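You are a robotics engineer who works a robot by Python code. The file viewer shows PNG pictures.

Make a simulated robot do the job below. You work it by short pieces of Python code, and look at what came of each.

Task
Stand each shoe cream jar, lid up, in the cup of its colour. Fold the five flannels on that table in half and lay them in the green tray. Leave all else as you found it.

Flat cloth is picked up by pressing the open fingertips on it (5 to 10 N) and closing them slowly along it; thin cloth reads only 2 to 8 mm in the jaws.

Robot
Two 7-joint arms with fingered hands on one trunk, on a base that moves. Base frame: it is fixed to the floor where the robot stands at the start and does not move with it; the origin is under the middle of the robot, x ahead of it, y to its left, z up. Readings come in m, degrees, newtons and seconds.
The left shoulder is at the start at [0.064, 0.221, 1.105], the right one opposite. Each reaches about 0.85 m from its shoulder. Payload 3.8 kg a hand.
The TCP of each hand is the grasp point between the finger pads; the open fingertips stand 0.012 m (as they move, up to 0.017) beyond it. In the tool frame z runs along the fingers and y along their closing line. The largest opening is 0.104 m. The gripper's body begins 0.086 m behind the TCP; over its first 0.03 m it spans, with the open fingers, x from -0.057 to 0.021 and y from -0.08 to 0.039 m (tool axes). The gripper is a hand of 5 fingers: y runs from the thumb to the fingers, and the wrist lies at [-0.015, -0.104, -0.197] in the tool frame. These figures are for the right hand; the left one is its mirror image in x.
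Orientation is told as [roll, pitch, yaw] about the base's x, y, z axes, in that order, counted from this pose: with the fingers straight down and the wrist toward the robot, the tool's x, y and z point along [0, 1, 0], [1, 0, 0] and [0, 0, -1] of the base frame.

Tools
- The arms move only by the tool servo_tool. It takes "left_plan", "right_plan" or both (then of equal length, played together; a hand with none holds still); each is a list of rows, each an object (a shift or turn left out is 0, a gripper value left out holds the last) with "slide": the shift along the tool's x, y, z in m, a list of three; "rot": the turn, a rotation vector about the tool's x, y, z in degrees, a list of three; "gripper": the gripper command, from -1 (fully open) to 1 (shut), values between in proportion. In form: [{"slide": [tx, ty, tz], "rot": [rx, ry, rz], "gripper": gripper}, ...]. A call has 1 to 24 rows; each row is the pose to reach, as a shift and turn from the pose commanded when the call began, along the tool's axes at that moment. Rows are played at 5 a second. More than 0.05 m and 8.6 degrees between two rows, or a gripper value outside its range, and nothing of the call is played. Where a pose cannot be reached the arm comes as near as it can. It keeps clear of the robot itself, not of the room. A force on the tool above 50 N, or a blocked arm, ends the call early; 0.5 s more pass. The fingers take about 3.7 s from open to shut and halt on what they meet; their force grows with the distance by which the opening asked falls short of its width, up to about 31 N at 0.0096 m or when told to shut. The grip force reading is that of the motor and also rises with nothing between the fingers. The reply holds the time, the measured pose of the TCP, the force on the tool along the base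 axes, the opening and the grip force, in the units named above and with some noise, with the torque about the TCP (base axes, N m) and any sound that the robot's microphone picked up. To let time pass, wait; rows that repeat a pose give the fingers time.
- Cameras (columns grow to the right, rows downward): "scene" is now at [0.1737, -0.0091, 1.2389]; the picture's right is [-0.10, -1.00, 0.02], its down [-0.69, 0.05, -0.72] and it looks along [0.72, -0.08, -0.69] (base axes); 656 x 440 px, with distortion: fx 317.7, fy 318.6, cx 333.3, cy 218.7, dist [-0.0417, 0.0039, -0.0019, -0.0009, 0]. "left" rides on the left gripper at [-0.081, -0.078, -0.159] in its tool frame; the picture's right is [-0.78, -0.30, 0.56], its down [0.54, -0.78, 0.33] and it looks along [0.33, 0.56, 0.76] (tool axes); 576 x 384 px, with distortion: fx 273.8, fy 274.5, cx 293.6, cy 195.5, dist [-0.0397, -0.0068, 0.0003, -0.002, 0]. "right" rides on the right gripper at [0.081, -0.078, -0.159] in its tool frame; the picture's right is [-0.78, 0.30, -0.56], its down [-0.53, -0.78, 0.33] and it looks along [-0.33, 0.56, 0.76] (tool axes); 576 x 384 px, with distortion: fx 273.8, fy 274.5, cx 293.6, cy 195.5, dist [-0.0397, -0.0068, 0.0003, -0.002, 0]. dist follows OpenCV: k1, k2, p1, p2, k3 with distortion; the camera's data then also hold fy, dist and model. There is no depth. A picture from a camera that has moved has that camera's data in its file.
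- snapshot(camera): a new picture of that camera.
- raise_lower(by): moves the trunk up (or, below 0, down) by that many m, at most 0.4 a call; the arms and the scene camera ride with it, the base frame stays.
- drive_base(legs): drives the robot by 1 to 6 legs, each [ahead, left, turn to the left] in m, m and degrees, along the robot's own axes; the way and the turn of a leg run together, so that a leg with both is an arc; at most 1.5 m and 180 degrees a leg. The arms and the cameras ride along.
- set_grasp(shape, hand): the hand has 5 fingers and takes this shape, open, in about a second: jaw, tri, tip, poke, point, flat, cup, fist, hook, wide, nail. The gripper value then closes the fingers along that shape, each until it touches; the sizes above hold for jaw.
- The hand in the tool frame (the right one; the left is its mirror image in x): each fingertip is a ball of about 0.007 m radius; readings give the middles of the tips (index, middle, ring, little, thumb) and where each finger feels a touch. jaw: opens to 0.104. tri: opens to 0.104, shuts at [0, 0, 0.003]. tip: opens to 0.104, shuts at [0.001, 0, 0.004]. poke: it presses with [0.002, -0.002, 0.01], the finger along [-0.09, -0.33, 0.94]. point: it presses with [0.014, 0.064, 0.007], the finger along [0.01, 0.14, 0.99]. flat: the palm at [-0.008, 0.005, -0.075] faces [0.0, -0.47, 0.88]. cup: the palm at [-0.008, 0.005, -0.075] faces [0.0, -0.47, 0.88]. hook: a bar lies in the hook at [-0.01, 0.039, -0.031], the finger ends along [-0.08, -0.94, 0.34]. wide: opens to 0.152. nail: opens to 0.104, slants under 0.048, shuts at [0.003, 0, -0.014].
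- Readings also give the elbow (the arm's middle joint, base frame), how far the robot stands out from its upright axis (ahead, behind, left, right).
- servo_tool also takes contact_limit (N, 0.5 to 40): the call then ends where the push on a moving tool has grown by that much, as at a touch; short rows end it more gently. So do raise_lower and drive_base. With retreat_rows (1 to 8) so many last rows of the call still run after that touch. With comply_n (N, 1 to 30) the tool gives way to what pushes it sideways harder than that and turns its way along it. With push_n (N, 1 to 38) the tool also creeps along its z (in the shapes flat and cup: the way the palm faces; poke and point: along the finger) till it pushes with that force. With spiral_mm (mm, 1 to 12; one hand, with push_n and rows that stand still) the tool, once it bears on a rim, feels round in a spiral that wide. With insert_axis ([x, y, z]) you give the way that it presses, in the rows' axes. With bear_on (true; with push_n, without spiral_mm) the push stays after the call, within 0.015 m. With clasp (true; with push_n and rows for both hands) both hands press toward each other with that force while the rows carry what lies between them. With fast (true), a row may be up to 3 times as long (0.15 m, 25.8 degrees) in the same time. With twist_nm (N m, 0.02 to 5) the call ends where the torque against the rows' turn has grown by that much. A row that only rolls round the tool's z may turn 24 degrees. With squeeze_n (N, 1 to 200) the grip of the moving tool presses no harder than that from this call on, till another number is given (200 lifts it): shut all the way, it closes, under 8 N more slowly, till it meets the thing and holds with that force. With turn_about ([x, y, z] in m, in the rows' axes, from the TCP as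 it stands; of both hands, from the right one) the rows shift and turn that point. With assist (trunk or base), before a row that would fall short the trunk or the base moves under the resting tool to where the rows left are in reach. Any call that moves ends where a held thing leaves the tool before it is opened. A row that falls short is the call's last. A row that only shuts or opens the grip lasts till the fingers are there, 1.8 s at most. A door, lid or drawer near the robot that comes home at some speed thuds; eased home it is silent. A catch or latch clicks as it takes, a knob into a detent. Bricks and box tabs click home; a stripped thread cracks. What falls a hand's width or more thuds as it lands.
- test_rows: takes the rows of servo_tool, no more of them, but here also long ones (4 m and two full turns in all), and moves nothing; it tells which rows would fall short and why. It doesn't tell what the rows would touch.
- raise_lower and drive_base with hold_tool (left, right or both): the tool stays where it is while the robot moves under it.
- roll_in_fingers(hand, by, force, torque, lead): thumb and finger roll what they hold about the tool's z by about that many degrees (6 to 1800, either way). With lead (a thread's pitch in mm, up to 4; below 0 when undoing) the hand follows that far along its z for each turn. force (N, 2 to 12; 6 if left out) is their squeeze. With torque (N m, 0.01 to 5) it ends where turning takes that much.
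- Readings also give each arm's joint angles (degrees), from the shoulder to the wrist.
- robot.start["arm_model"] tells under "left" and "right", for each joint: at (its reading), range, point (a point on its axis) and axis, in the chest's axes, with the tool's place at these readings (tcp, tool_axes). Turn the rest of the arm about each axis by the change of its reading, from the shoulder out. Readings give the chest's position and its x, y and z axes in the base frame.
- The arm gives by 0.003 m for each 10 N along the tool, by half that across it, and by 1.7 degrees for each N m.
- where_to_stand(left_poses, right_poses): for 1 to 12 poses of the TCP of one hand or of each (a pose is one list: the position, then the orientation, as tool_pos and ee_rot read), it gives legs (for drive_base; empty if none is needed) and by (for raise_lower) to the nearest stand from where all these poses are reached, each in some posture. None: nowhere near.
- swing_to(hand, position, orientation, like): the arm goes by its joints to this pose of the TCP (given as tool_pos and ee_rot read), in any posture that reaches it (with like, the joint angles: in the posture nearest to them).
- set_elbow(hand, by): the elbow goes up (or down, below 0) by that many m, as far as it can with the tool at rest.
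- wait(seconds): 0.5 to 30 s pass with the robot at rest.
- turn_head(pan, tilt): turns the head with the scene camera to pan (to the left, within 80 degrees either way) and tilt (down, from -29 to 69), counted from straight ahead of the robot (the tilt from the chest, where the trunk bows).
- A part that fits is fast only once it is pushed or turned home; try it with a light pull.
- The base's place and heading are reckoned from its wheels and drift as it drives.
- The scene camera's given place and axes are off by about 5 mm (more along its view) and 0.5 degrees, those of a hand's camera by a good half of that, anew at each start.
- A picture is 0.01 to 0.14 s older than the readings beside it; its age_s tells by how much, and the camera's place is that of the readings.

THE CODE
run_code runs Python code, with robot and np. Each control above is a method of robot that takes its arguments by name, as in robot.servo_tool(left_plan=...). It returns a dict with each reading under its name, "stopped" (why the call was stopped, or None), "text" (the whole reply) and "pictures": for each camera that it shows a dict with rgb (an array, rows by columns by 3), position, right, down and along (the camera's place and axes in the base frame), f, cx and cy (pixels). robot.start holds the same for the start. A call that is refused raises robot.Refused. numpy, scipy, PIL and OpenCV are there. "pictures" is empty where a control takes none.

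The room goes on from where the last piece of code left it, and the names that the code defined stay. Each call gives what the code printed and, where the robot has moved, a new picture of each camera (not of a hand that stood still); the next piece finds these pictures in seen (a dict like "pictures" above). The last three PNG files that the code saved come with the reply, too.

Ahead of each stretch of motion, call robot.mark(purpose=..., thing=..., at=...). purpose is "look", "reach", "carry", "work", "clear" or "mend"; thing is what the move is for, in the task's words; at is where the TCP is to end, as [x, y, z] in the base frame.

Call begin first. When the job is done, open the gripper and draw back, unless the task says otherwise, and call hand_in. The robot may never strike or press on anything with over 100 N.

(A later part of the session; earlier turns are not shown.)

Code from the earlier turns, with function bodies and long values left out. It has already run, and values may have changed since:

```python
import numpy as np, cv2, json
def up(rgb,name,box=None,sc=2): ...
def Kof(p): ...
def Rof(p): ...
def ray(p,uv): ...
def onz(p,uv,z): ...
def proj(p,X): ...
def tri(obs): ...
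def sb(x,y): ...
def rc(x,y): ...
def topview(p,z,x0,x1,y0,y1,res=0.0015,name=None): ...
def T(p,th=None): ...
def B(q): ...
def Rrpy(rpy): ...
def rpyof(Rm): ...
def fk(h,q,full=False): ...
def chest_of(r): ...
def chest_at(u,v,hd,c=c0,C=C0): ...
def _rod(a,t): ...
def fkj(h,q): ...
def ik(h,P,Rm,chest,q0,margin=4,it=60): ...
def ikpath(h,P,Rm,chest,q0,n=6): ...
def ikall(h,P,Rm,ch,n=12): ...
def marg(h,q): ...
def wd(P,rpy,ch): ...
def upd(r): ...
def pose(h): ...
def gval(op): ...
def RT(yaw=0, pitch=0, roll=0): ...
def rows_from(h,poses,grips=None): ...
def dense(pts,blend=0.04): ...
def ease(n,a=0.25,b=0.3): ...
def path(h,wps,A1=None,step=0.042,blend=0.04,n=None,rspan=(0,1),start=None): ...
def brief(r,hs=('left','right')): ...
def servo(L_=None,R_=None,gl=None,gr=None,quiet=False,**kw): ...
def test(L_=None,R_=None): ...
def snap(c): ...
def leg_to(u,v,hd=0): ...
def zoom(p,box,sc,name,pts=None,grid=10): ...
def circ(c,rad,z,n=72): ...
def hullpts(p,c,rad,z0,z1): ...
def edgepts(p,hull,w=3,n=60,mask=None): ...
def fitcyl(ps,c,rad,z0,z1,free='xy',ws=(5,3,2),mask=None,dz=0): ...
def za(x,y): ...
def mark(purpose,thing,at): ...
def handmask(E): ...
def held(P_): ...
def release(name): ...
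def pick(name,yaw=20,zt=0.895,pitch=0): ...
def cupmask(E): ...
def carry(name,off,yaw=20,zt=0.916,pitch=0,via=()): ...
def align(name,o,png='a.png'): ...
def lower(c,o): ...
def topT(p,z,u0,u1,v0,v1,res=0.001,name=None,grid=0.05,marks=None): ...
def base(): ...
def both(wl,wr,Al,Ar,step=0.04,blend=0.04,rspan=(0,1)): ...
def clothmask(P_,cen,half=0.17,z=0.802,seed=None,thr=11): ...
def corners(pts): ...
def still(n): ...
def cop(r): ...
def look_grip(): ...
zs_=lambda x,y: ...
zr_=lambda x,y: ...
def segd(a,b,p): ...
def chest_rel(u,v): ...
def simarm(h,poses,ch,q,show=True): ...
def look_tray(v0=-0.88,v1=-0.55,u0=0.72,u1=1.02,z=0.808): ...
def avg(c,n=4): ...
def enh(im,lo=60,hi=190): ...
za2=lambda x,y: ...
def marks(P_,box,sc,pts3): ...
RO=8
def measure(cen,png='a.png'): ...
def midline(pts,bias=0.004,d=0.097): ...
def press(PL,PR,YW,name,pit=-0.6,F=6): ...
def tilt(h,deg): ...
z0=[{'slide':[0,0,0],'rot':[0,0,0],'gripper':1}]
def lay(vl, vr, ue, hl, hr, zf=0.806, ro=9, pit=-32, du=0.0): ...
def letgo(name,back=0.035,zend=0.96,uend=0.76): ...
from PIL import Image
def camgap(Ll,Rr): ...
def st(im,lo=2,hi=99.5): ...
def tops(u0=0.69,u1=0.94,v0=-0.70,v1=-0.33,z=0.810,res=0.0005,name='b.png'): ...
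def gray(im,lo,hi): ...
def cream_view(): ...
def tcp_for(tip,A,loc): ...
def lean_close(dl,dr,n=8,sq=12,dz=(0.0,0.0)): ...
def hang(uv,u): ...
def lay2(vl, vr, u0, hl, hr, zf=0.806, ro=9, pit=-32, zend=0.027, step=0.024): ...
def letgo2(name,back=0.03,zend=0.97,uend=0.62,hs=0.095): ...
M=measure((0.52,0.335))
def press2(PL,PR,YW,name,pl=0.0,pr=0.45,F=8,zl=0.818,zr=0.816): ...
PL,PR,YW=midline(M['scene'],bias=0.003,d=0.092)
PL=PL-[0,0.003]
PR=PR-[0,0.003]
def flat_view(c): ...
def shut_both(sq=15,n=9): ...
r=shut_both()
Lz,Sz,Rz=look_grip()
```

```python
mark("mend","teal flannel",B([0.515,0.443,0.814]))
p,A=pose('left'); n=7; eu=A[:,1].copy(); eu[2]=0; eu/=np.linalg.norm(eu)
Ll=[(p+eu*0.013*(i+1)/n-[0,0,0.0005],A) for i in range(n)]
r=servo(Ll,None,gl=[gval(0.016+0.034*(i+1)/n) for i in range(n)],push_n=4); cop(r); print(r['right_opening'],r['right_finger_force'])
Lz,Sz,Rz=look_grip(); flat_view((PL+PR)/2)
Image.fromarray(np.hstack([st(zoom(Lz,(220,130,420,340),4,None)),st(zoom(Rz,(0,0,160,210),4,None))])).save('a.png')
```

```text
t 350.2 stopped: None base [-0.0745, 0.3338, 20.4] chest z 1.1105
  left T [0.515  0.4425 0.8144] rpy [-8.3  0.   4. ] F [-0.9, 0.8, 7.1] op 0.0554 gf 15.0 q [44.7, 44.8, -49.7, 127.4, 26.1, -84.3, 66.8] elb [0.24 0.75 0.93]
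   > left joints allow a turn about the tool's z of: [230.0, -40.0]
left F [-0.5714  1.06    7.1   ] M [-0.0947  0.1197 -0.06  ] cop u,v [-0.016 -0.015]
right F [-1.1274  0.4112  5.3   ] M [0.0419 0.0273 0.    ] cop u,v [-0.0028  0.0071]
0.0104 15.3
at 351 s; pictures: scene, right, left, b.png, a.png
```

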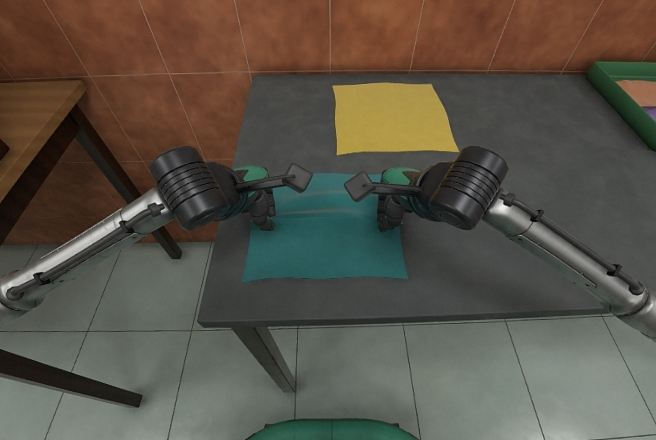

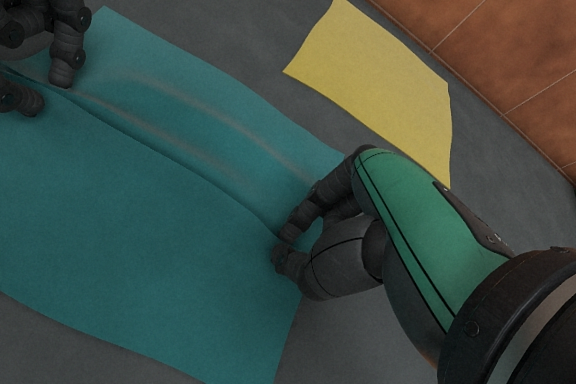

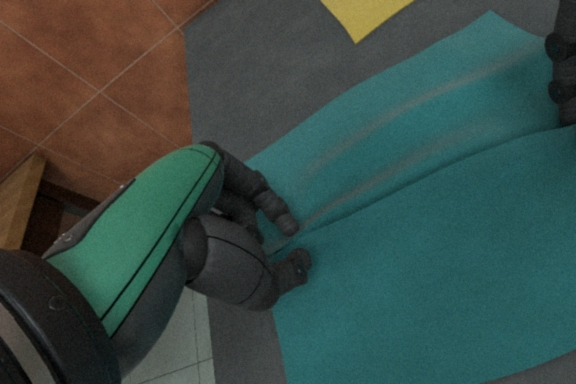

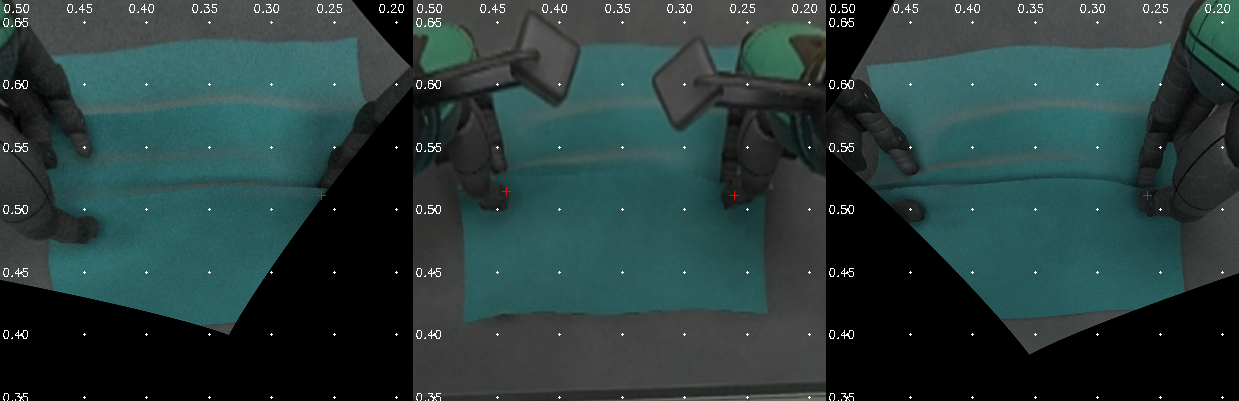

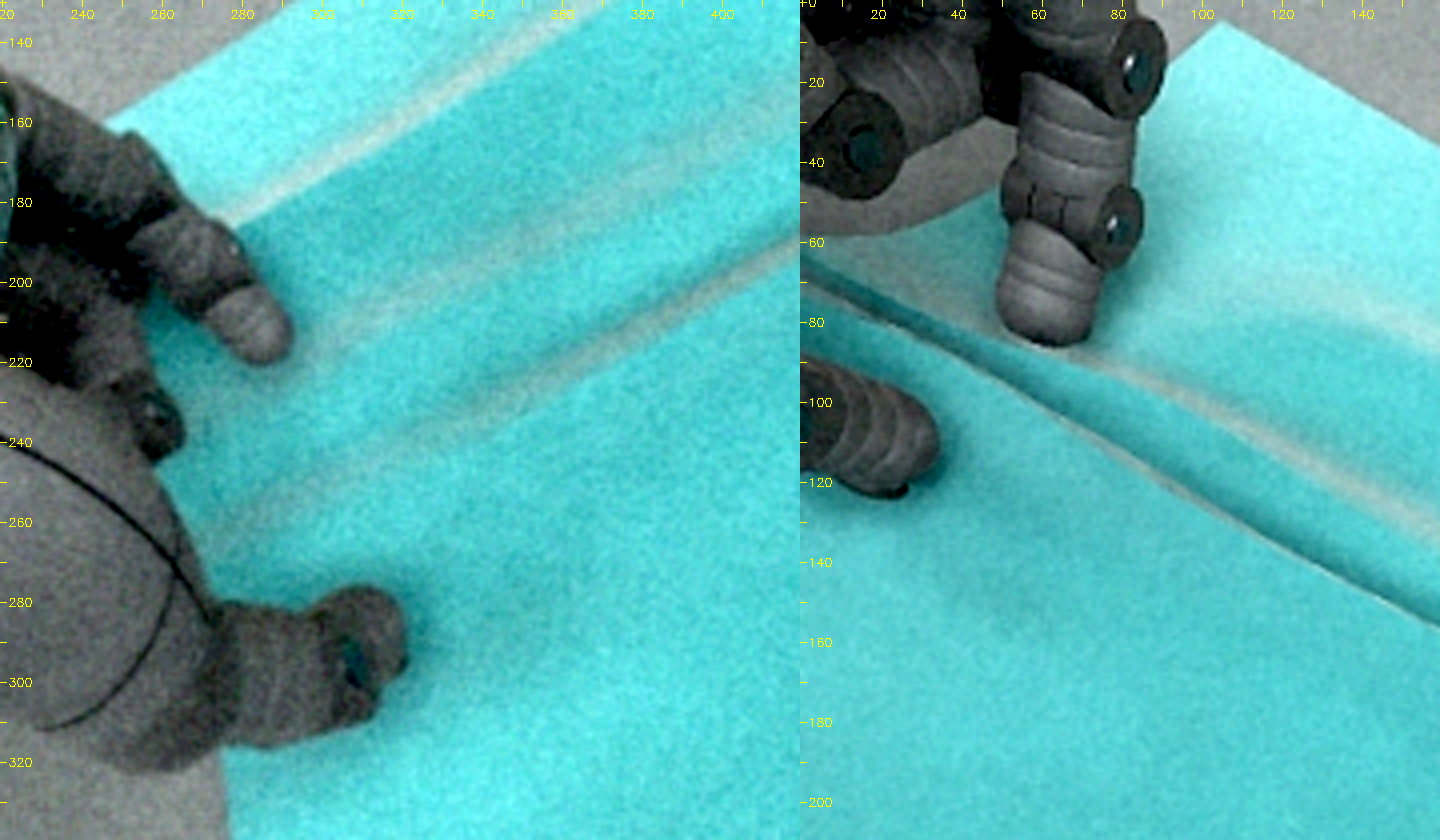

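```python
r=upd(robot.wait(seconds=0.5)); brief(r); cop(r)
Lz,Sz,Rz=look_grip(); flat_view((PL+PR)/2)
Image.fromarray(np.hstack([zoom(Lz,(220,130,420,340),4,None),zoom(Rz,(0,0,160,210),4,None)])*np.uint8(2)).save('a.png')
```

```text
t 351.5 stopped: None base [-0.0745, 0.3338, 20.4] chest z 1.1105
  left T [0.5154 0.4422 0.813 ] rpy [-8.3 -0.1  3.9] F [0.5, -0.2, 3.5] op 0.0241 gf 0.7 q [44.6, 44.8, -49.9, 127.3, 25.9, -84.2, 66.8] elb [0.24 0.75 0.93]
  right T [0.5114 0.26   0.8119] rpy [8.1 0.2 3.9] F [-1.3, -0.1, 6.1] op 0.0104 gf 14.9 q [41.0, 41.4, -46.3, 127.0, 26.4, -83.3, 58.1] elb [ 0.24 -0.06  0.91]
left F [ 0.4012 -0.3592  3.5   ] M [-0.0889 -0.0102 -0.02  ] cop u,v [ 0.0016 -0.0243]
right F [-1.2556  0.3515  6.1   ] M [0.0556 0.0649 0.01  ] cop u,v [-0.0084  0.0085]
at 351 s; pictures: scene, left, b.png, a.png
```

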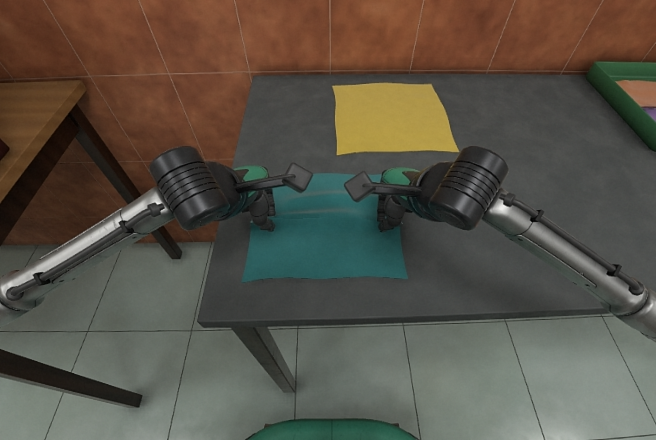

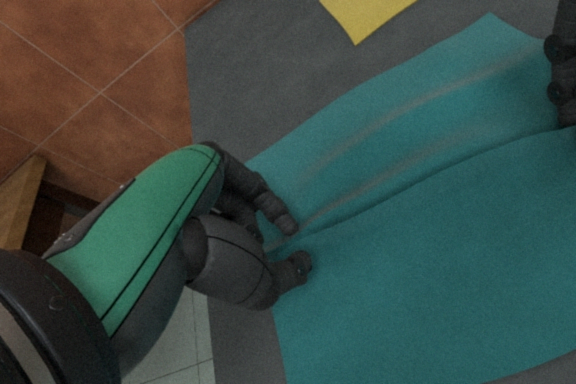

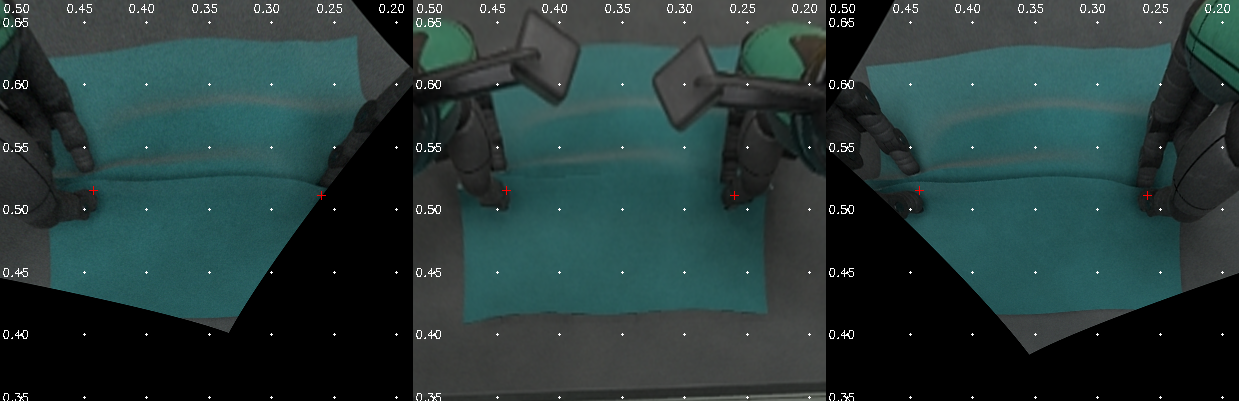

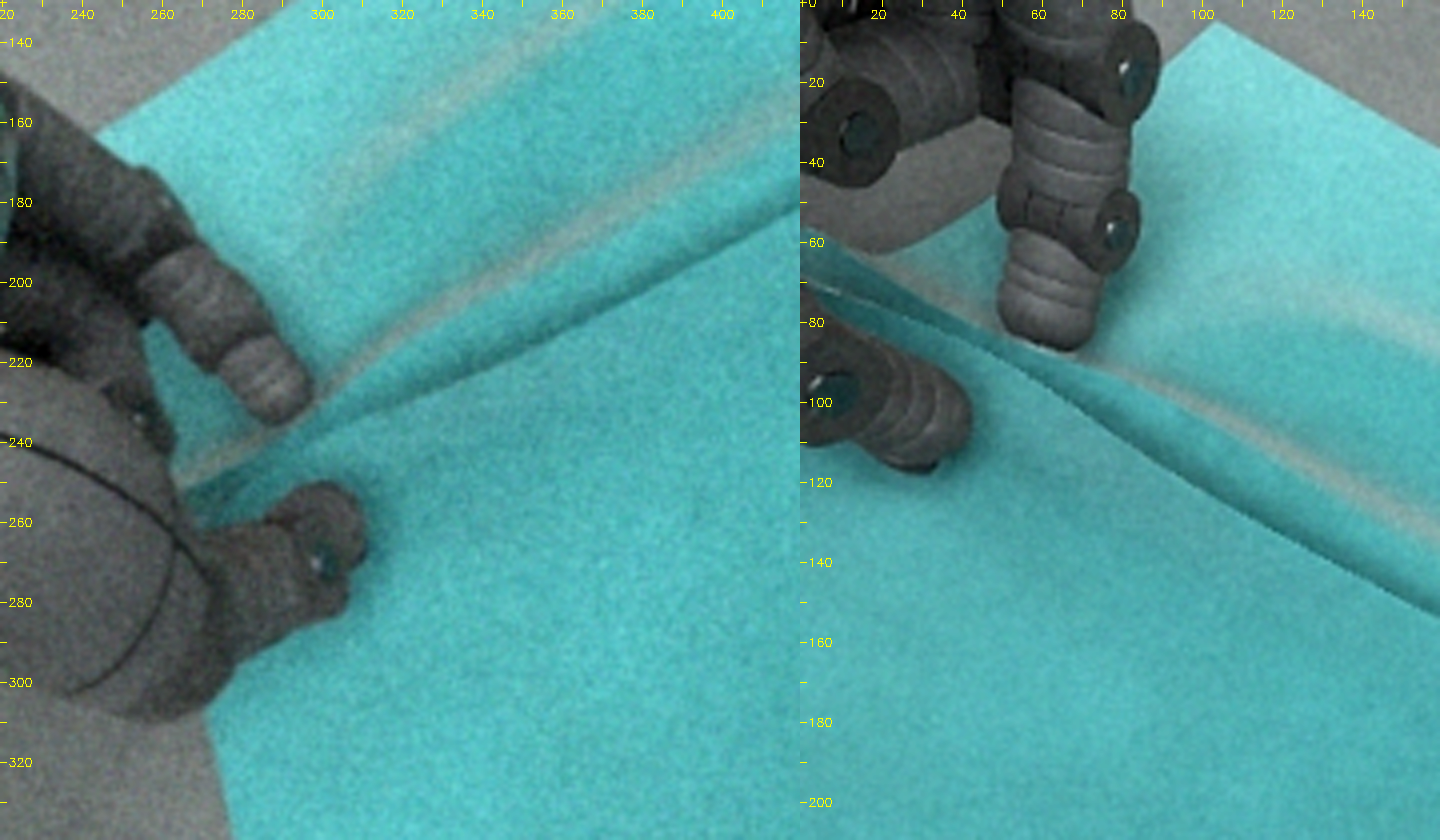

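```python
p,A=pose('left'); 
ops=[0.029,0.034,0.039,0.044,0.049,0.054,0.056,0.056,0.056,0.050,0.044,0.038,0.036,0.036,0.036]
dz =[0.0005,0.001,0.0015,0.002,0.0025,0.0028,0.003,0.008,0.011,0.011,0.011,0.011,0.010,0.006,0.003]
du =[0]*9+[-0.001,-0.002,-0.004,-0.004,-0.004,-0.004]
Ll=[(p+eu*d+[0,0,z],A) for d,z in zip(du,dz)]
r=servo(Ll,None,gl=[gval(o) for o in ops]); cop(r)
Lz,Sz,Rz=look_grip(); flat_view((PL+PR)/2)
Image.fromarray(np.hstack([zoom(Lz,(220,130,420,340),4,None),zoom(Rz,(0,0,160,210),4,None)])*np.uint8(2)).save('a.png')
```

```text
t 357.3 stopped: None base [-0.0745, 0.3338, 20.4] chest z 1.1105
  left T [0.5115 0.4428 0.8149] rpy [-8.2  0.   4. ] F [0.2, 0.4, 2.0] op 0.0348 gf 0.0 q [44.3, 45.0, -49.6, 128.2, 26.0, -84.9, 66.9] elb [0.24 0.75 0.93]
   > left joints allow a turn about the tool's z of: [230.0, -40.0]
left F [0.325  0.3073 2.    ] M [-0.0024  0.1393 -0.02  ] cop u,v [-0.0714 -0.0029]
right F [-1.5463  0.1382  6.    ] M [0.0675 0.0392 0.01  ] cop u,v [-0.0037  0.011 ]
at 357 s; pictures: scene, left, b.png, a.png
```

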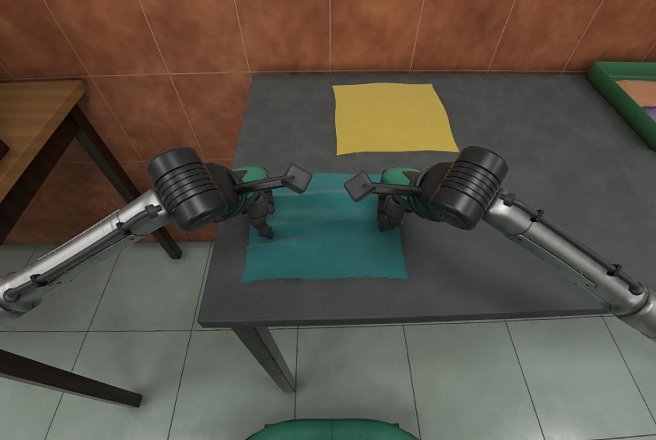

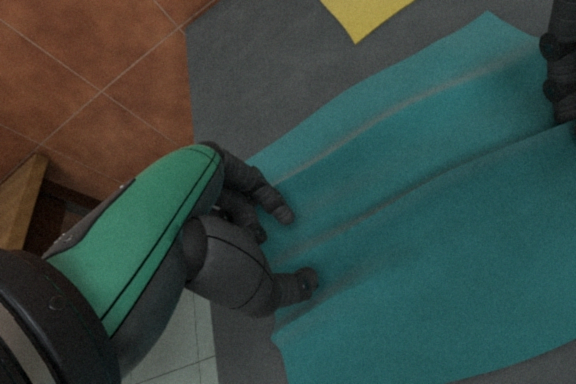

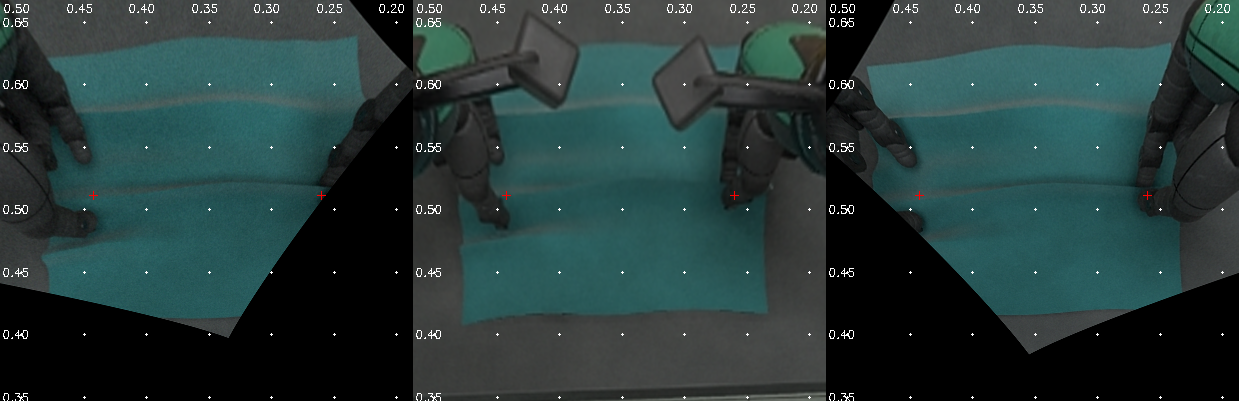

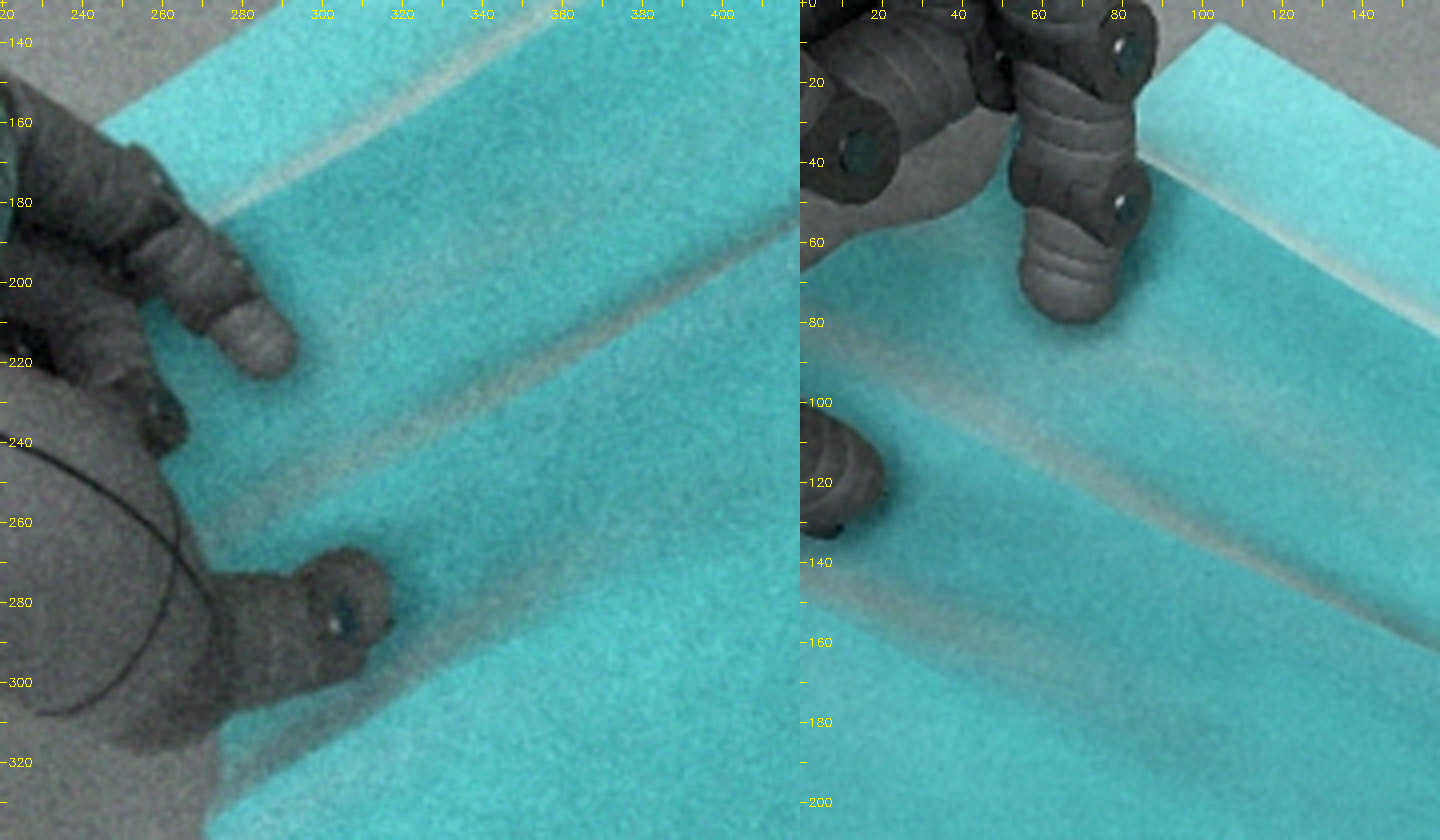

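```python
mark("work","teal flannel",B([0.5115,0.443,0.813]))
p,A=pose('left'); rv=[float(x) for x in A.T@B([0,1,0])*0.3]
rows=[{'slide':[float(x) for x in A.T@np.array([0,0,-0.0016])],'rot':rv}]+[{'slide':[float(x) for x in A.T@np.array([0,0,-0.002])],'rot':rv,'gripper':1}]*6
r=upd(robot.servo_tool(left_plan=rows,squeeze_n=15))
if r['left_finger_force']<8: print(r['stopped']); r=upd(robot.servo_tool(left_plan=z0*4,squeeze_n=15))
brief(r); cop(r)
Lz,Sz,Rz=look_grip(); flat_view((PL+PR)/2)
```

```text
t 361.1 stopped: None base [-0.0745, 0.3338, 20.4] chest z 1.1105
  left T [0.5122 0.4435 0.8147] rpy [-8.2  0.1  4.1] F [0.2, 2.5, 4.6] op 0.0 gf 14.9 q [44.3, 44.9, -49.5, 128.0, 26.0, -84.9, 66.9] elb [0.24 0.75 0.93]
  right T [0.5114 0.2602 0.8119] rpy [8.  0.2 3.9] F [-1.4, -0.3, 6.1] op 0.0104 gf 15.0 q [41.0, 41.4, -46.3, 127.0, 26.4, -83.3, 58.1] elb [ 0.24 -0.06  0.91]
   > left joints allow a turn about the tool's z of: [230.0, -40.0]
left F [1.0445 2.2801 4.6   ] M [-0.0316  0.0009  0.01  ] cop u,v [-0.0027 -0.0123]
right F [-1.418   0.1979  6.1   ] M [0.071  0.0486 0.01  ] cop u,v [-0.0054  0.0113]
at 361 s; pictures: scene, left, a.png, b.png
```

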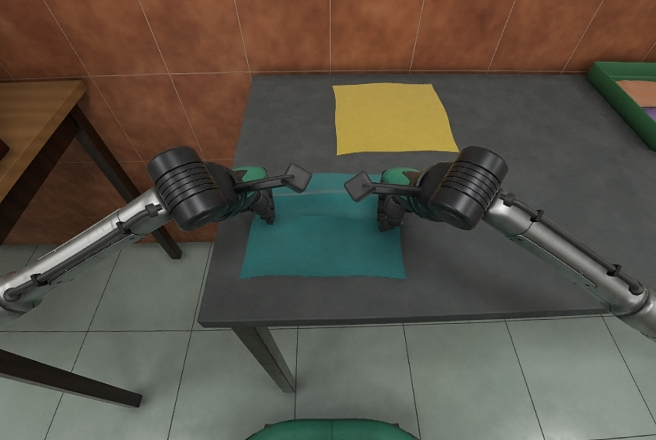

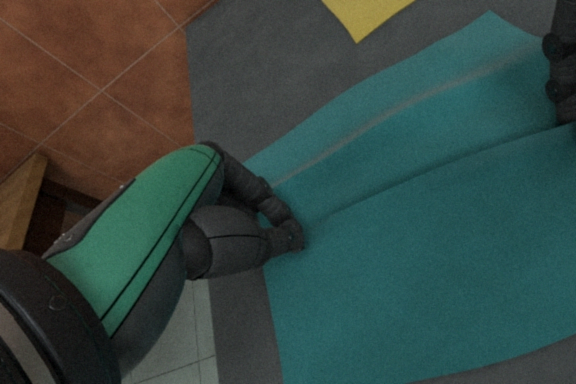

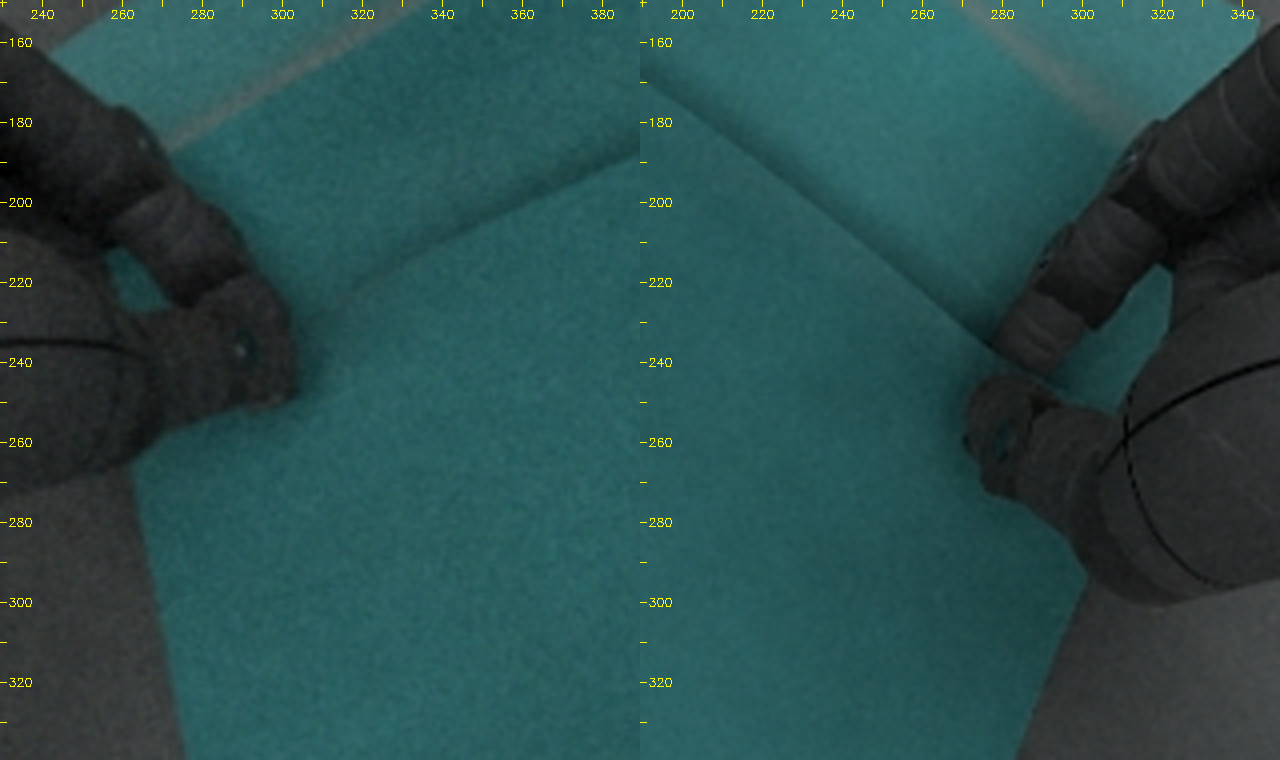

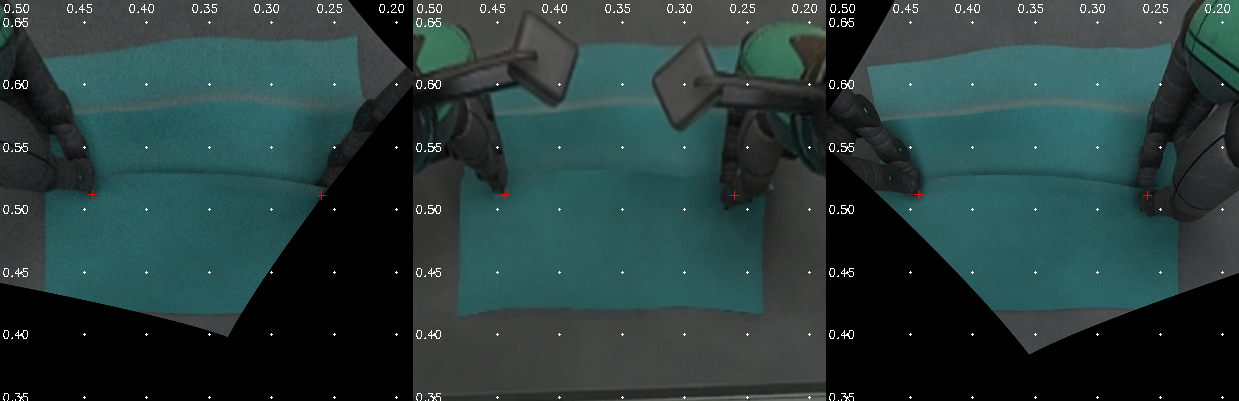

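```python
a,b=T(pose('left')[0]),T(pose('right')[0])
mark("work","teal flannel",B(b+[0,0,0.035]))
Ll,Rr=both([B(a+[0,0,0.035])],[B(b+[0.001,0,0.037])],None,None,step=0.012)
r=servo(Ll,Rr)
Lz,Sz,Rz=look_grip(); Image.fromarray(zoom(Sz,(200,140,460,320),4,None)*np.uint8(1)).save('b.png')
```

```text
t 363.1 stopped: None base [-0.0745, 0.3338, 20.4] chest z 1.1107
  left T [0.5119 0.4422 0.8474] rpy [-8.2  0.4  4. ] F [0.8, 0.3, -0.2] op 0.0041 gf 0.0 q [47.5, 43.9, -47.0, 129.7, 30.1, -89.9, 66.0] elb [0.25 0.75 0.93]
  right T [0.5134 0.2595 0.8461] rpy [8.  0.3 3.8] F [0.5, -0.5, 0.0] op 0.0084 gf 6.3 q [44.5, 40.3, -43.8, 128.6, 30.2, -88.5, 57.4] elb [ 0.26 -0.05  0.92]
   > left joints allow a turn about the tool's z of: [240.0, -100.0]
   > right joints allow a turn about the tool's z of: [100.0, -230.0]
at 363 s; pictures: scene, right, left, a.png, b.png
```

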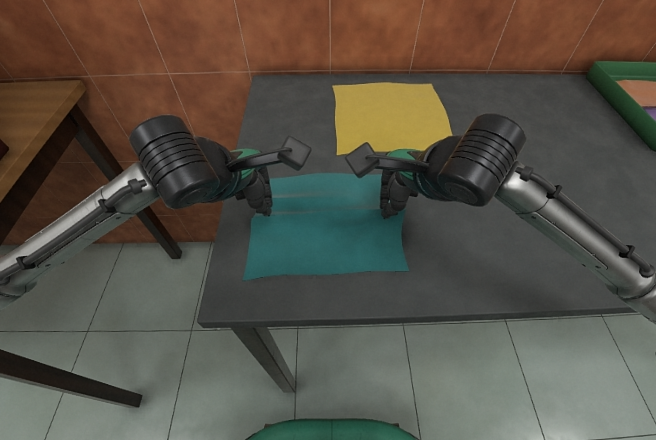

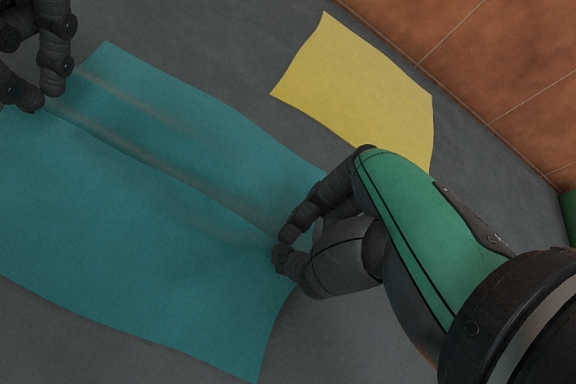

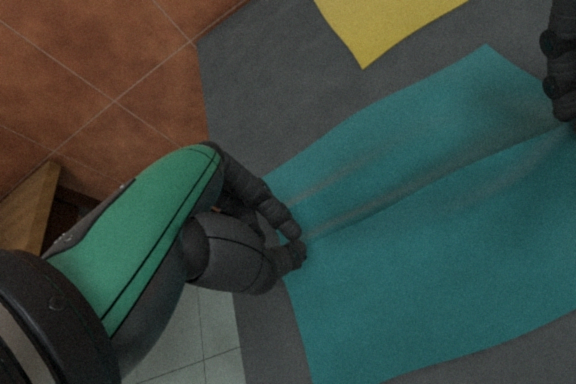

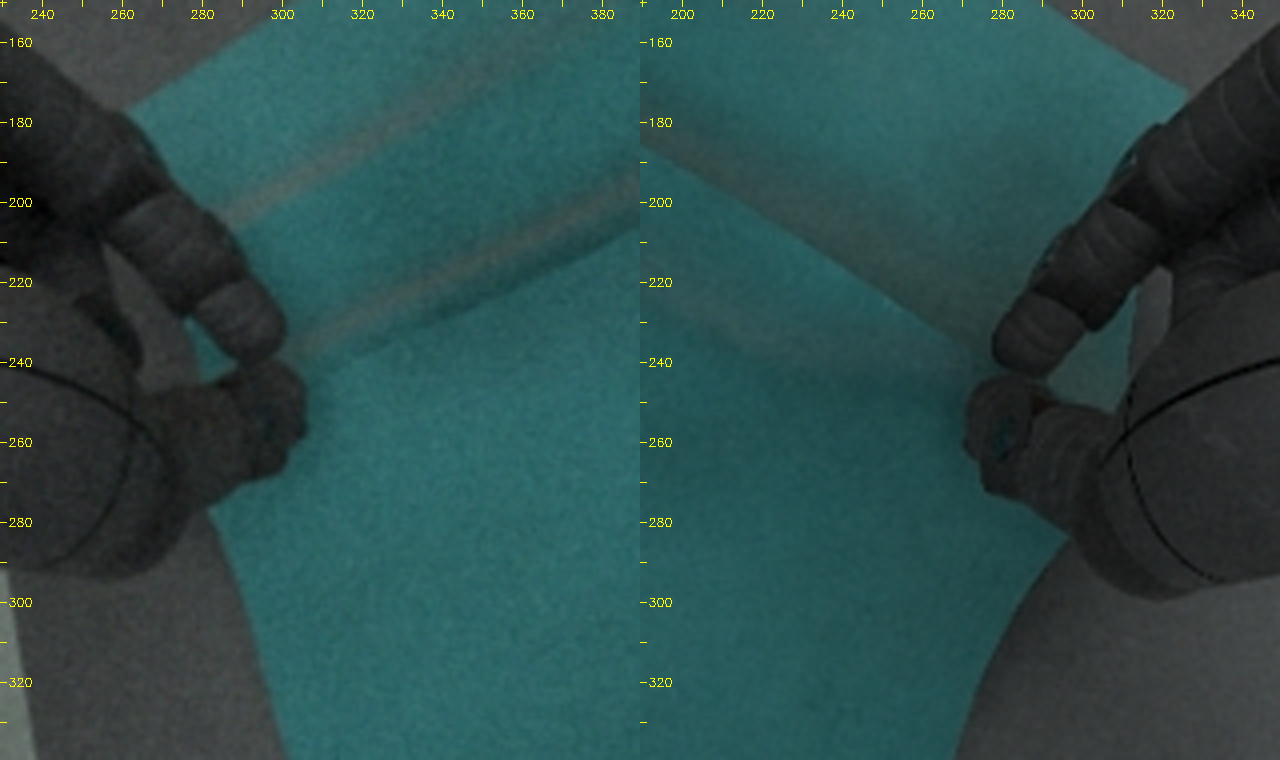

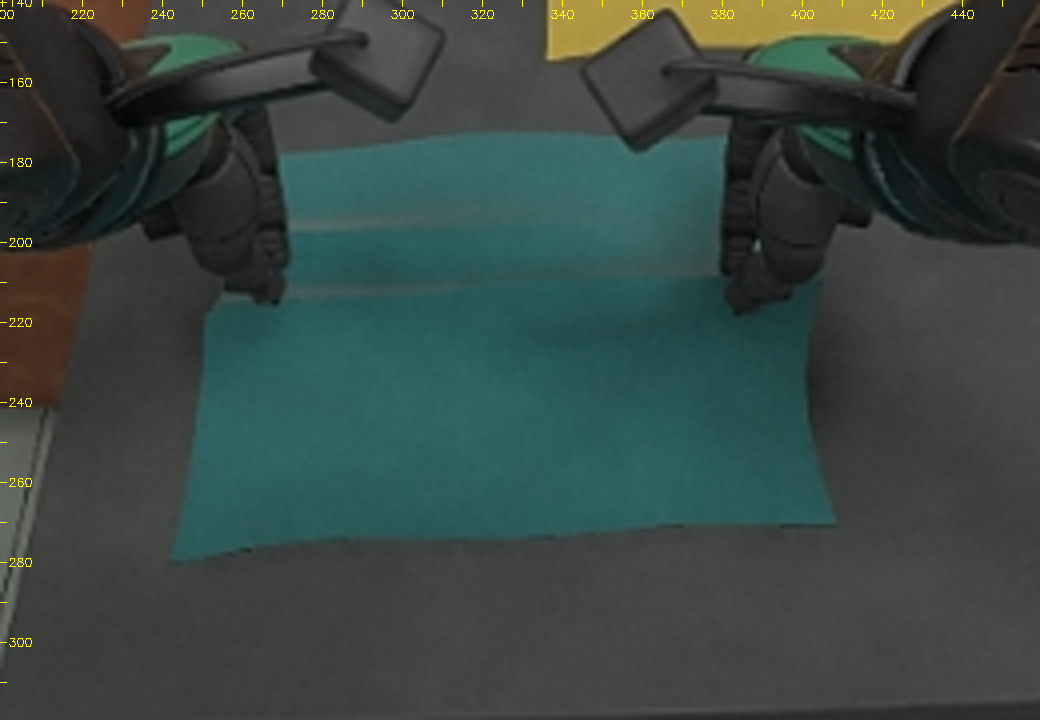

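```python
Lz,Sz,Rz=avg('left',12),avg('scene',12),avg('right',12)
def gch(im,lo,hi,ch=1):
    g=im[...,ch].astype(float); return np.repeat(np.clip((g-lo)*255/(hi-lo),0,255).astype(np.uint8)[...,None],3,2)
def bright(im,k=2.0): return np.clip(im.astype(float)*k,0,255).astype(np.uint8)
Image.fromarray(np.vstack([bright(topT(P_,0.812,0.46,0.60,0.22,0.50,res=0.0003,marks=[T(pose('left')[0]),T(pose('right')[0])],grid=0.02)) for P_ in (Lz,Sz,Rz)])).save('a.png')
```

```text
at 363 s; pictures: a.png
```

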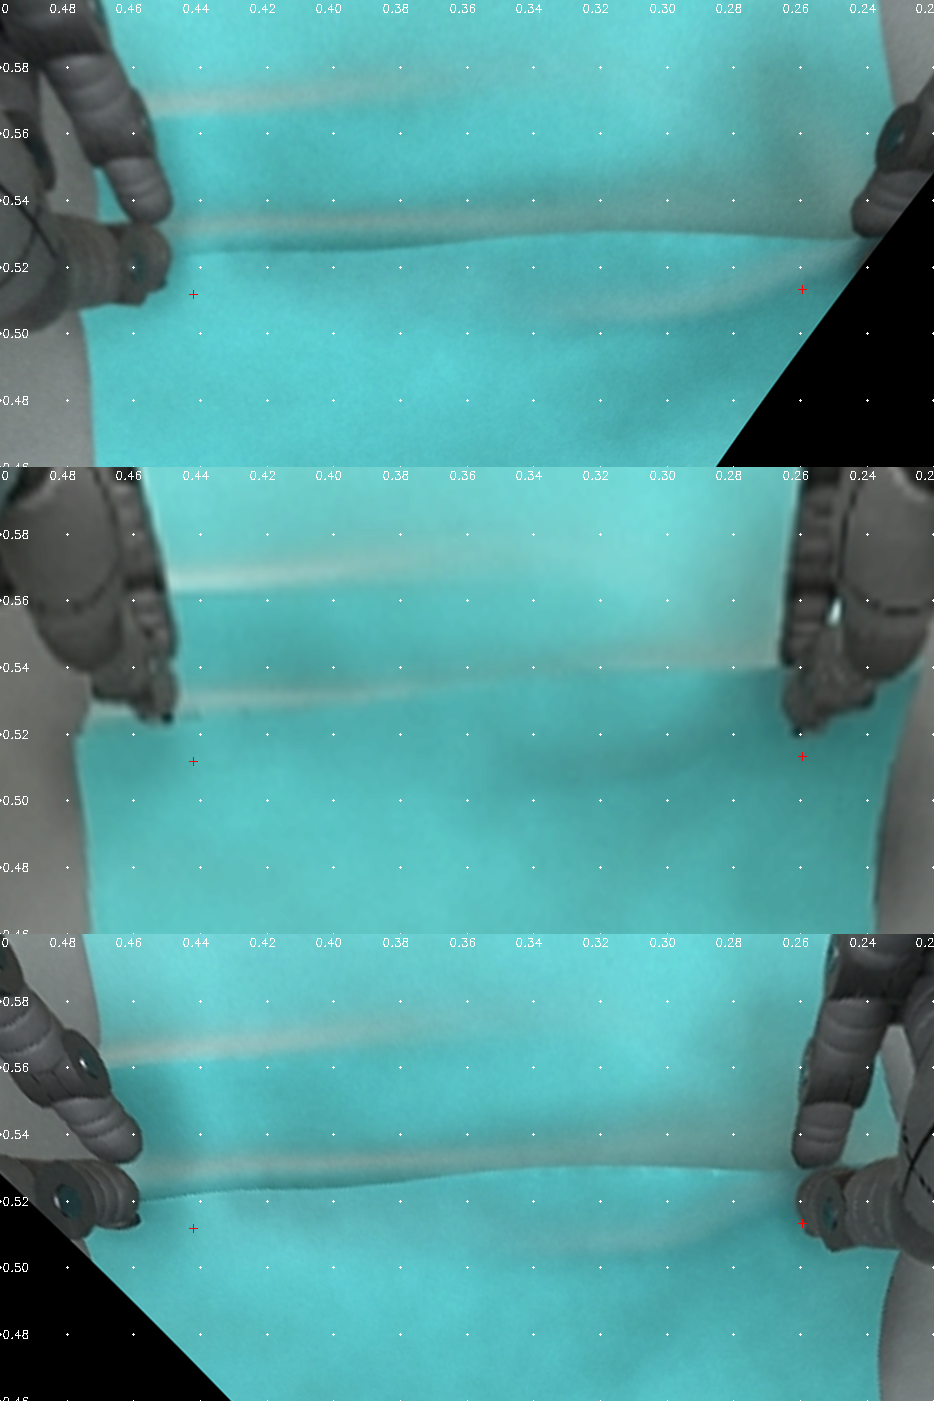

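```python
mark("mend","teal flannel",B([0.5185,0.441,0.814]))
A=RT(YW,-0.1,-RO)
Ll=[(B([0.514,0.442,0.845]),A),(B([0.517,0.441,0.842]),A),(B([0.5185,0.441,0.836]),A),(B([0.5185,0.441,0.826]),A),(B([0.5185,0.441,0.819]),A),(B([0.5185,0.441,0.8145]),A)]
r=servo(Ll,[pose('right')]*6,gl=[gval(0.034)]*6,gr=[1]*6); cop(r)
Lz,Sz,Rz=avg('left',8),avg('scene',8),avg('right',8)
Image.fromarray(np.hstack([bright(zoom(Lz,(220,130,420,340),4,None)),bright(zoom(Rz,(0,40,160,250),4,None))])).save('a.png')
```

```text
t 364.8 stopped: None base [-0.0746, 0.3338, 20.4] chest z 1.1108
  left T [0.5188 0.4407 0.8151] rpy [-8.3 -0.2  4. ] F [1.0, 0.0, 2.4] op 0.0319 gf 0.1 q [44.5, 43.7, -49.1, 126.9, 25.6, -84.8, 66.1] elb [0.24 0.75 0.92]
  right T [0.5132 0.2595 0.8461] rpy [8.  0.3 3.9] F [0.6, -0.4, 0.1] op 0.0084 gf 6.3 q [44.5, 40.3, -43.9, 128.5, 30.2, -88.5, 57.4] elb [ 0.26 -0.05  0.92]
   > left joints allow a turn about the tool's z of: [230.0, -40.0]
   > right joints allow a turn about the tool's z of: [100.0, -230.0]
left F [ 0.9395 -0.3427  2.4   ] M [ 0.0076 -0.0666  0.02  ] cop u,v [0.0235 0.0047]
right F [ 0.4266 -0.5814  0.1   ] M [0.0906 0.0734 0.05  ] cop u,v [-0.7808  0.9703]
at 365 s; pictures: scene, left, a.png
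```

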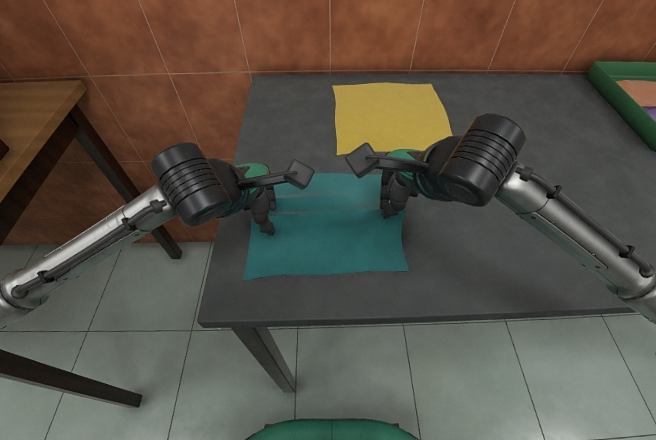

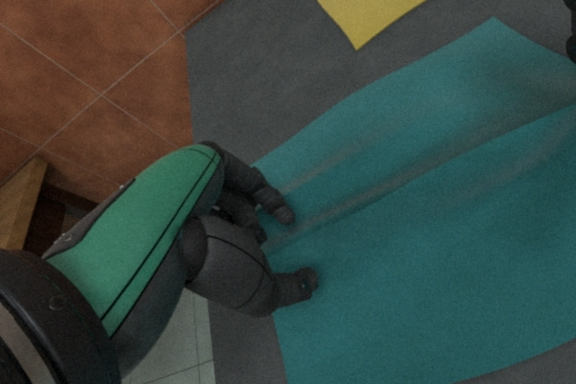

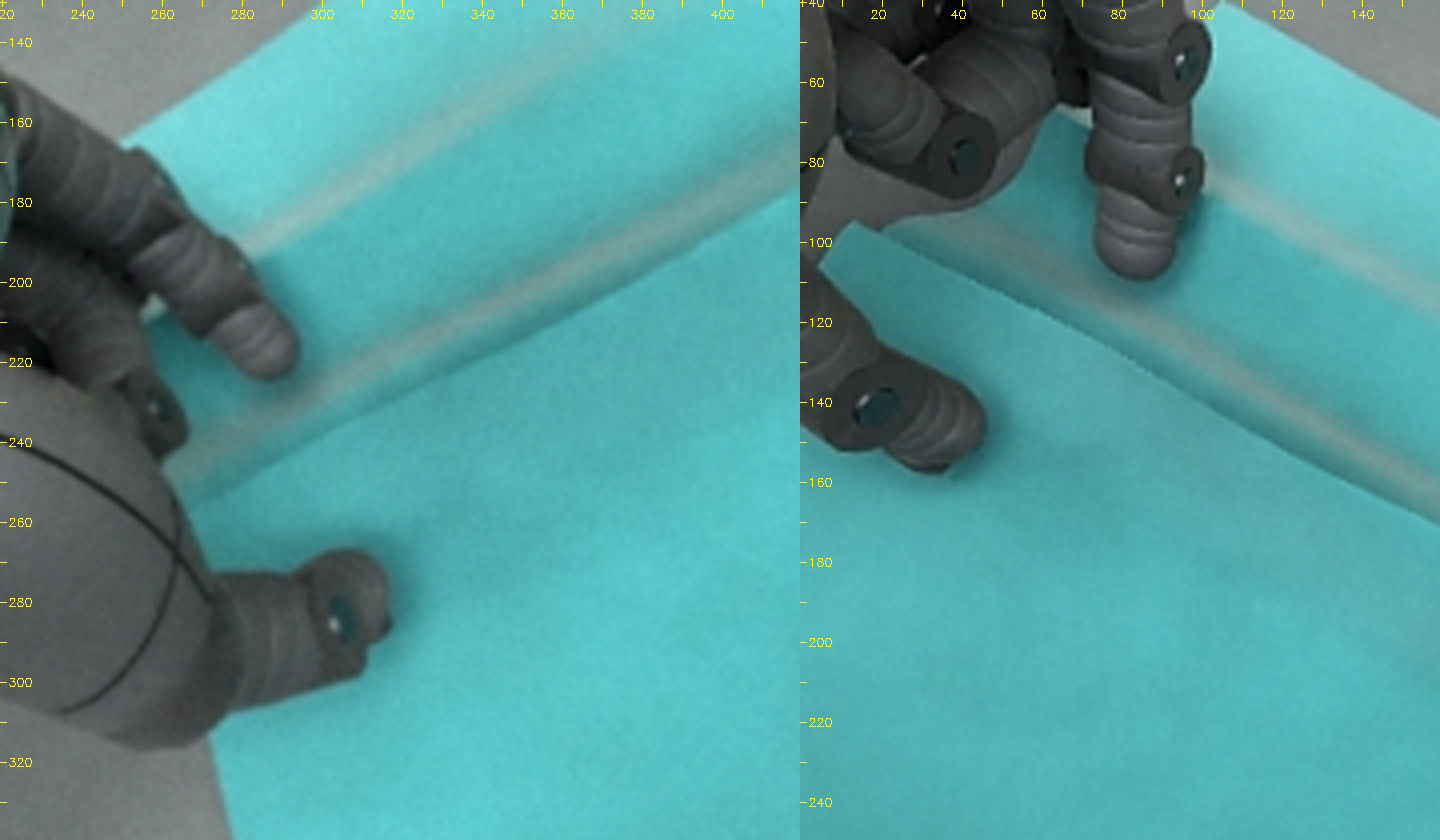

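```python
p,A=pose('left'); rv=[float(x) for x in A.T@B([0,1,0])*(-0.6)]
rows=[{'slide':[float(x) for x in A.T@np.array([0,0,-0.0003])],'rot':rv}]+[{'slide':[float(x) for x in A.T@np.array([0,0,-0.001])],'rot':rv,'gripper':1}]*5
r=upd(robot.servo_tool(left_plan=rows,squeeze_n=15))
if r['left_finger_force']<8: print(r['stopped'],r['left_opening']); r=upd(robot.servo_tool(left_plan=z0*4,squeeze_n=15))
brief(r); cop(r)
Lz,Sz,Rz=avg('left',8),avg('scene',8),avg('right',8)
Image.fromarray(np.hstack([bright(zoom(Lz,(220,130,420,340),4,None)),bright(zoom(Rz,(0,40,160,250),4,None))])).save('a.png')
```

```text
t 368.0 stopped: None base [-0.0746, 0.3338, 20.4] chest z 1.1108
  left T [0.5173 0.4397 0.815 ] rpy [-8.4 -0.5  3.9] F [-2.5, -1.7, 4.9] op 0.0 gf 14.7 q [44.2, 43.9, -49.3, 127.2, 25.1, -84.5, 66.3] elb [0.24 0.75 0.93]
  right T [0.5126 0.2593 0.8463] rpy [8.  0.3 3.8] F [0.4, -0.2, 0.0] op 0.0084 gf 6.9 q [44.5, 40.3, -43.9, 128.5, 30.2, -88.5, 57.4] elb [ 0.26 -0.05  0.92]
   > left joints allow a turn about the tool's z of: [230.0, -40.0]
left F [-2.9312 -0.7404  4.9   ] M [-0.0306  0.1495  0.    ] cop u,v [-0.0239 -0.0046]
right F [ 0.3073 -0.325   0.    ] M [0.0932 0.0512 0.04  ] cop u,v [-inf  inf]
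at 368 s; pictures: scene, left, a.png
```

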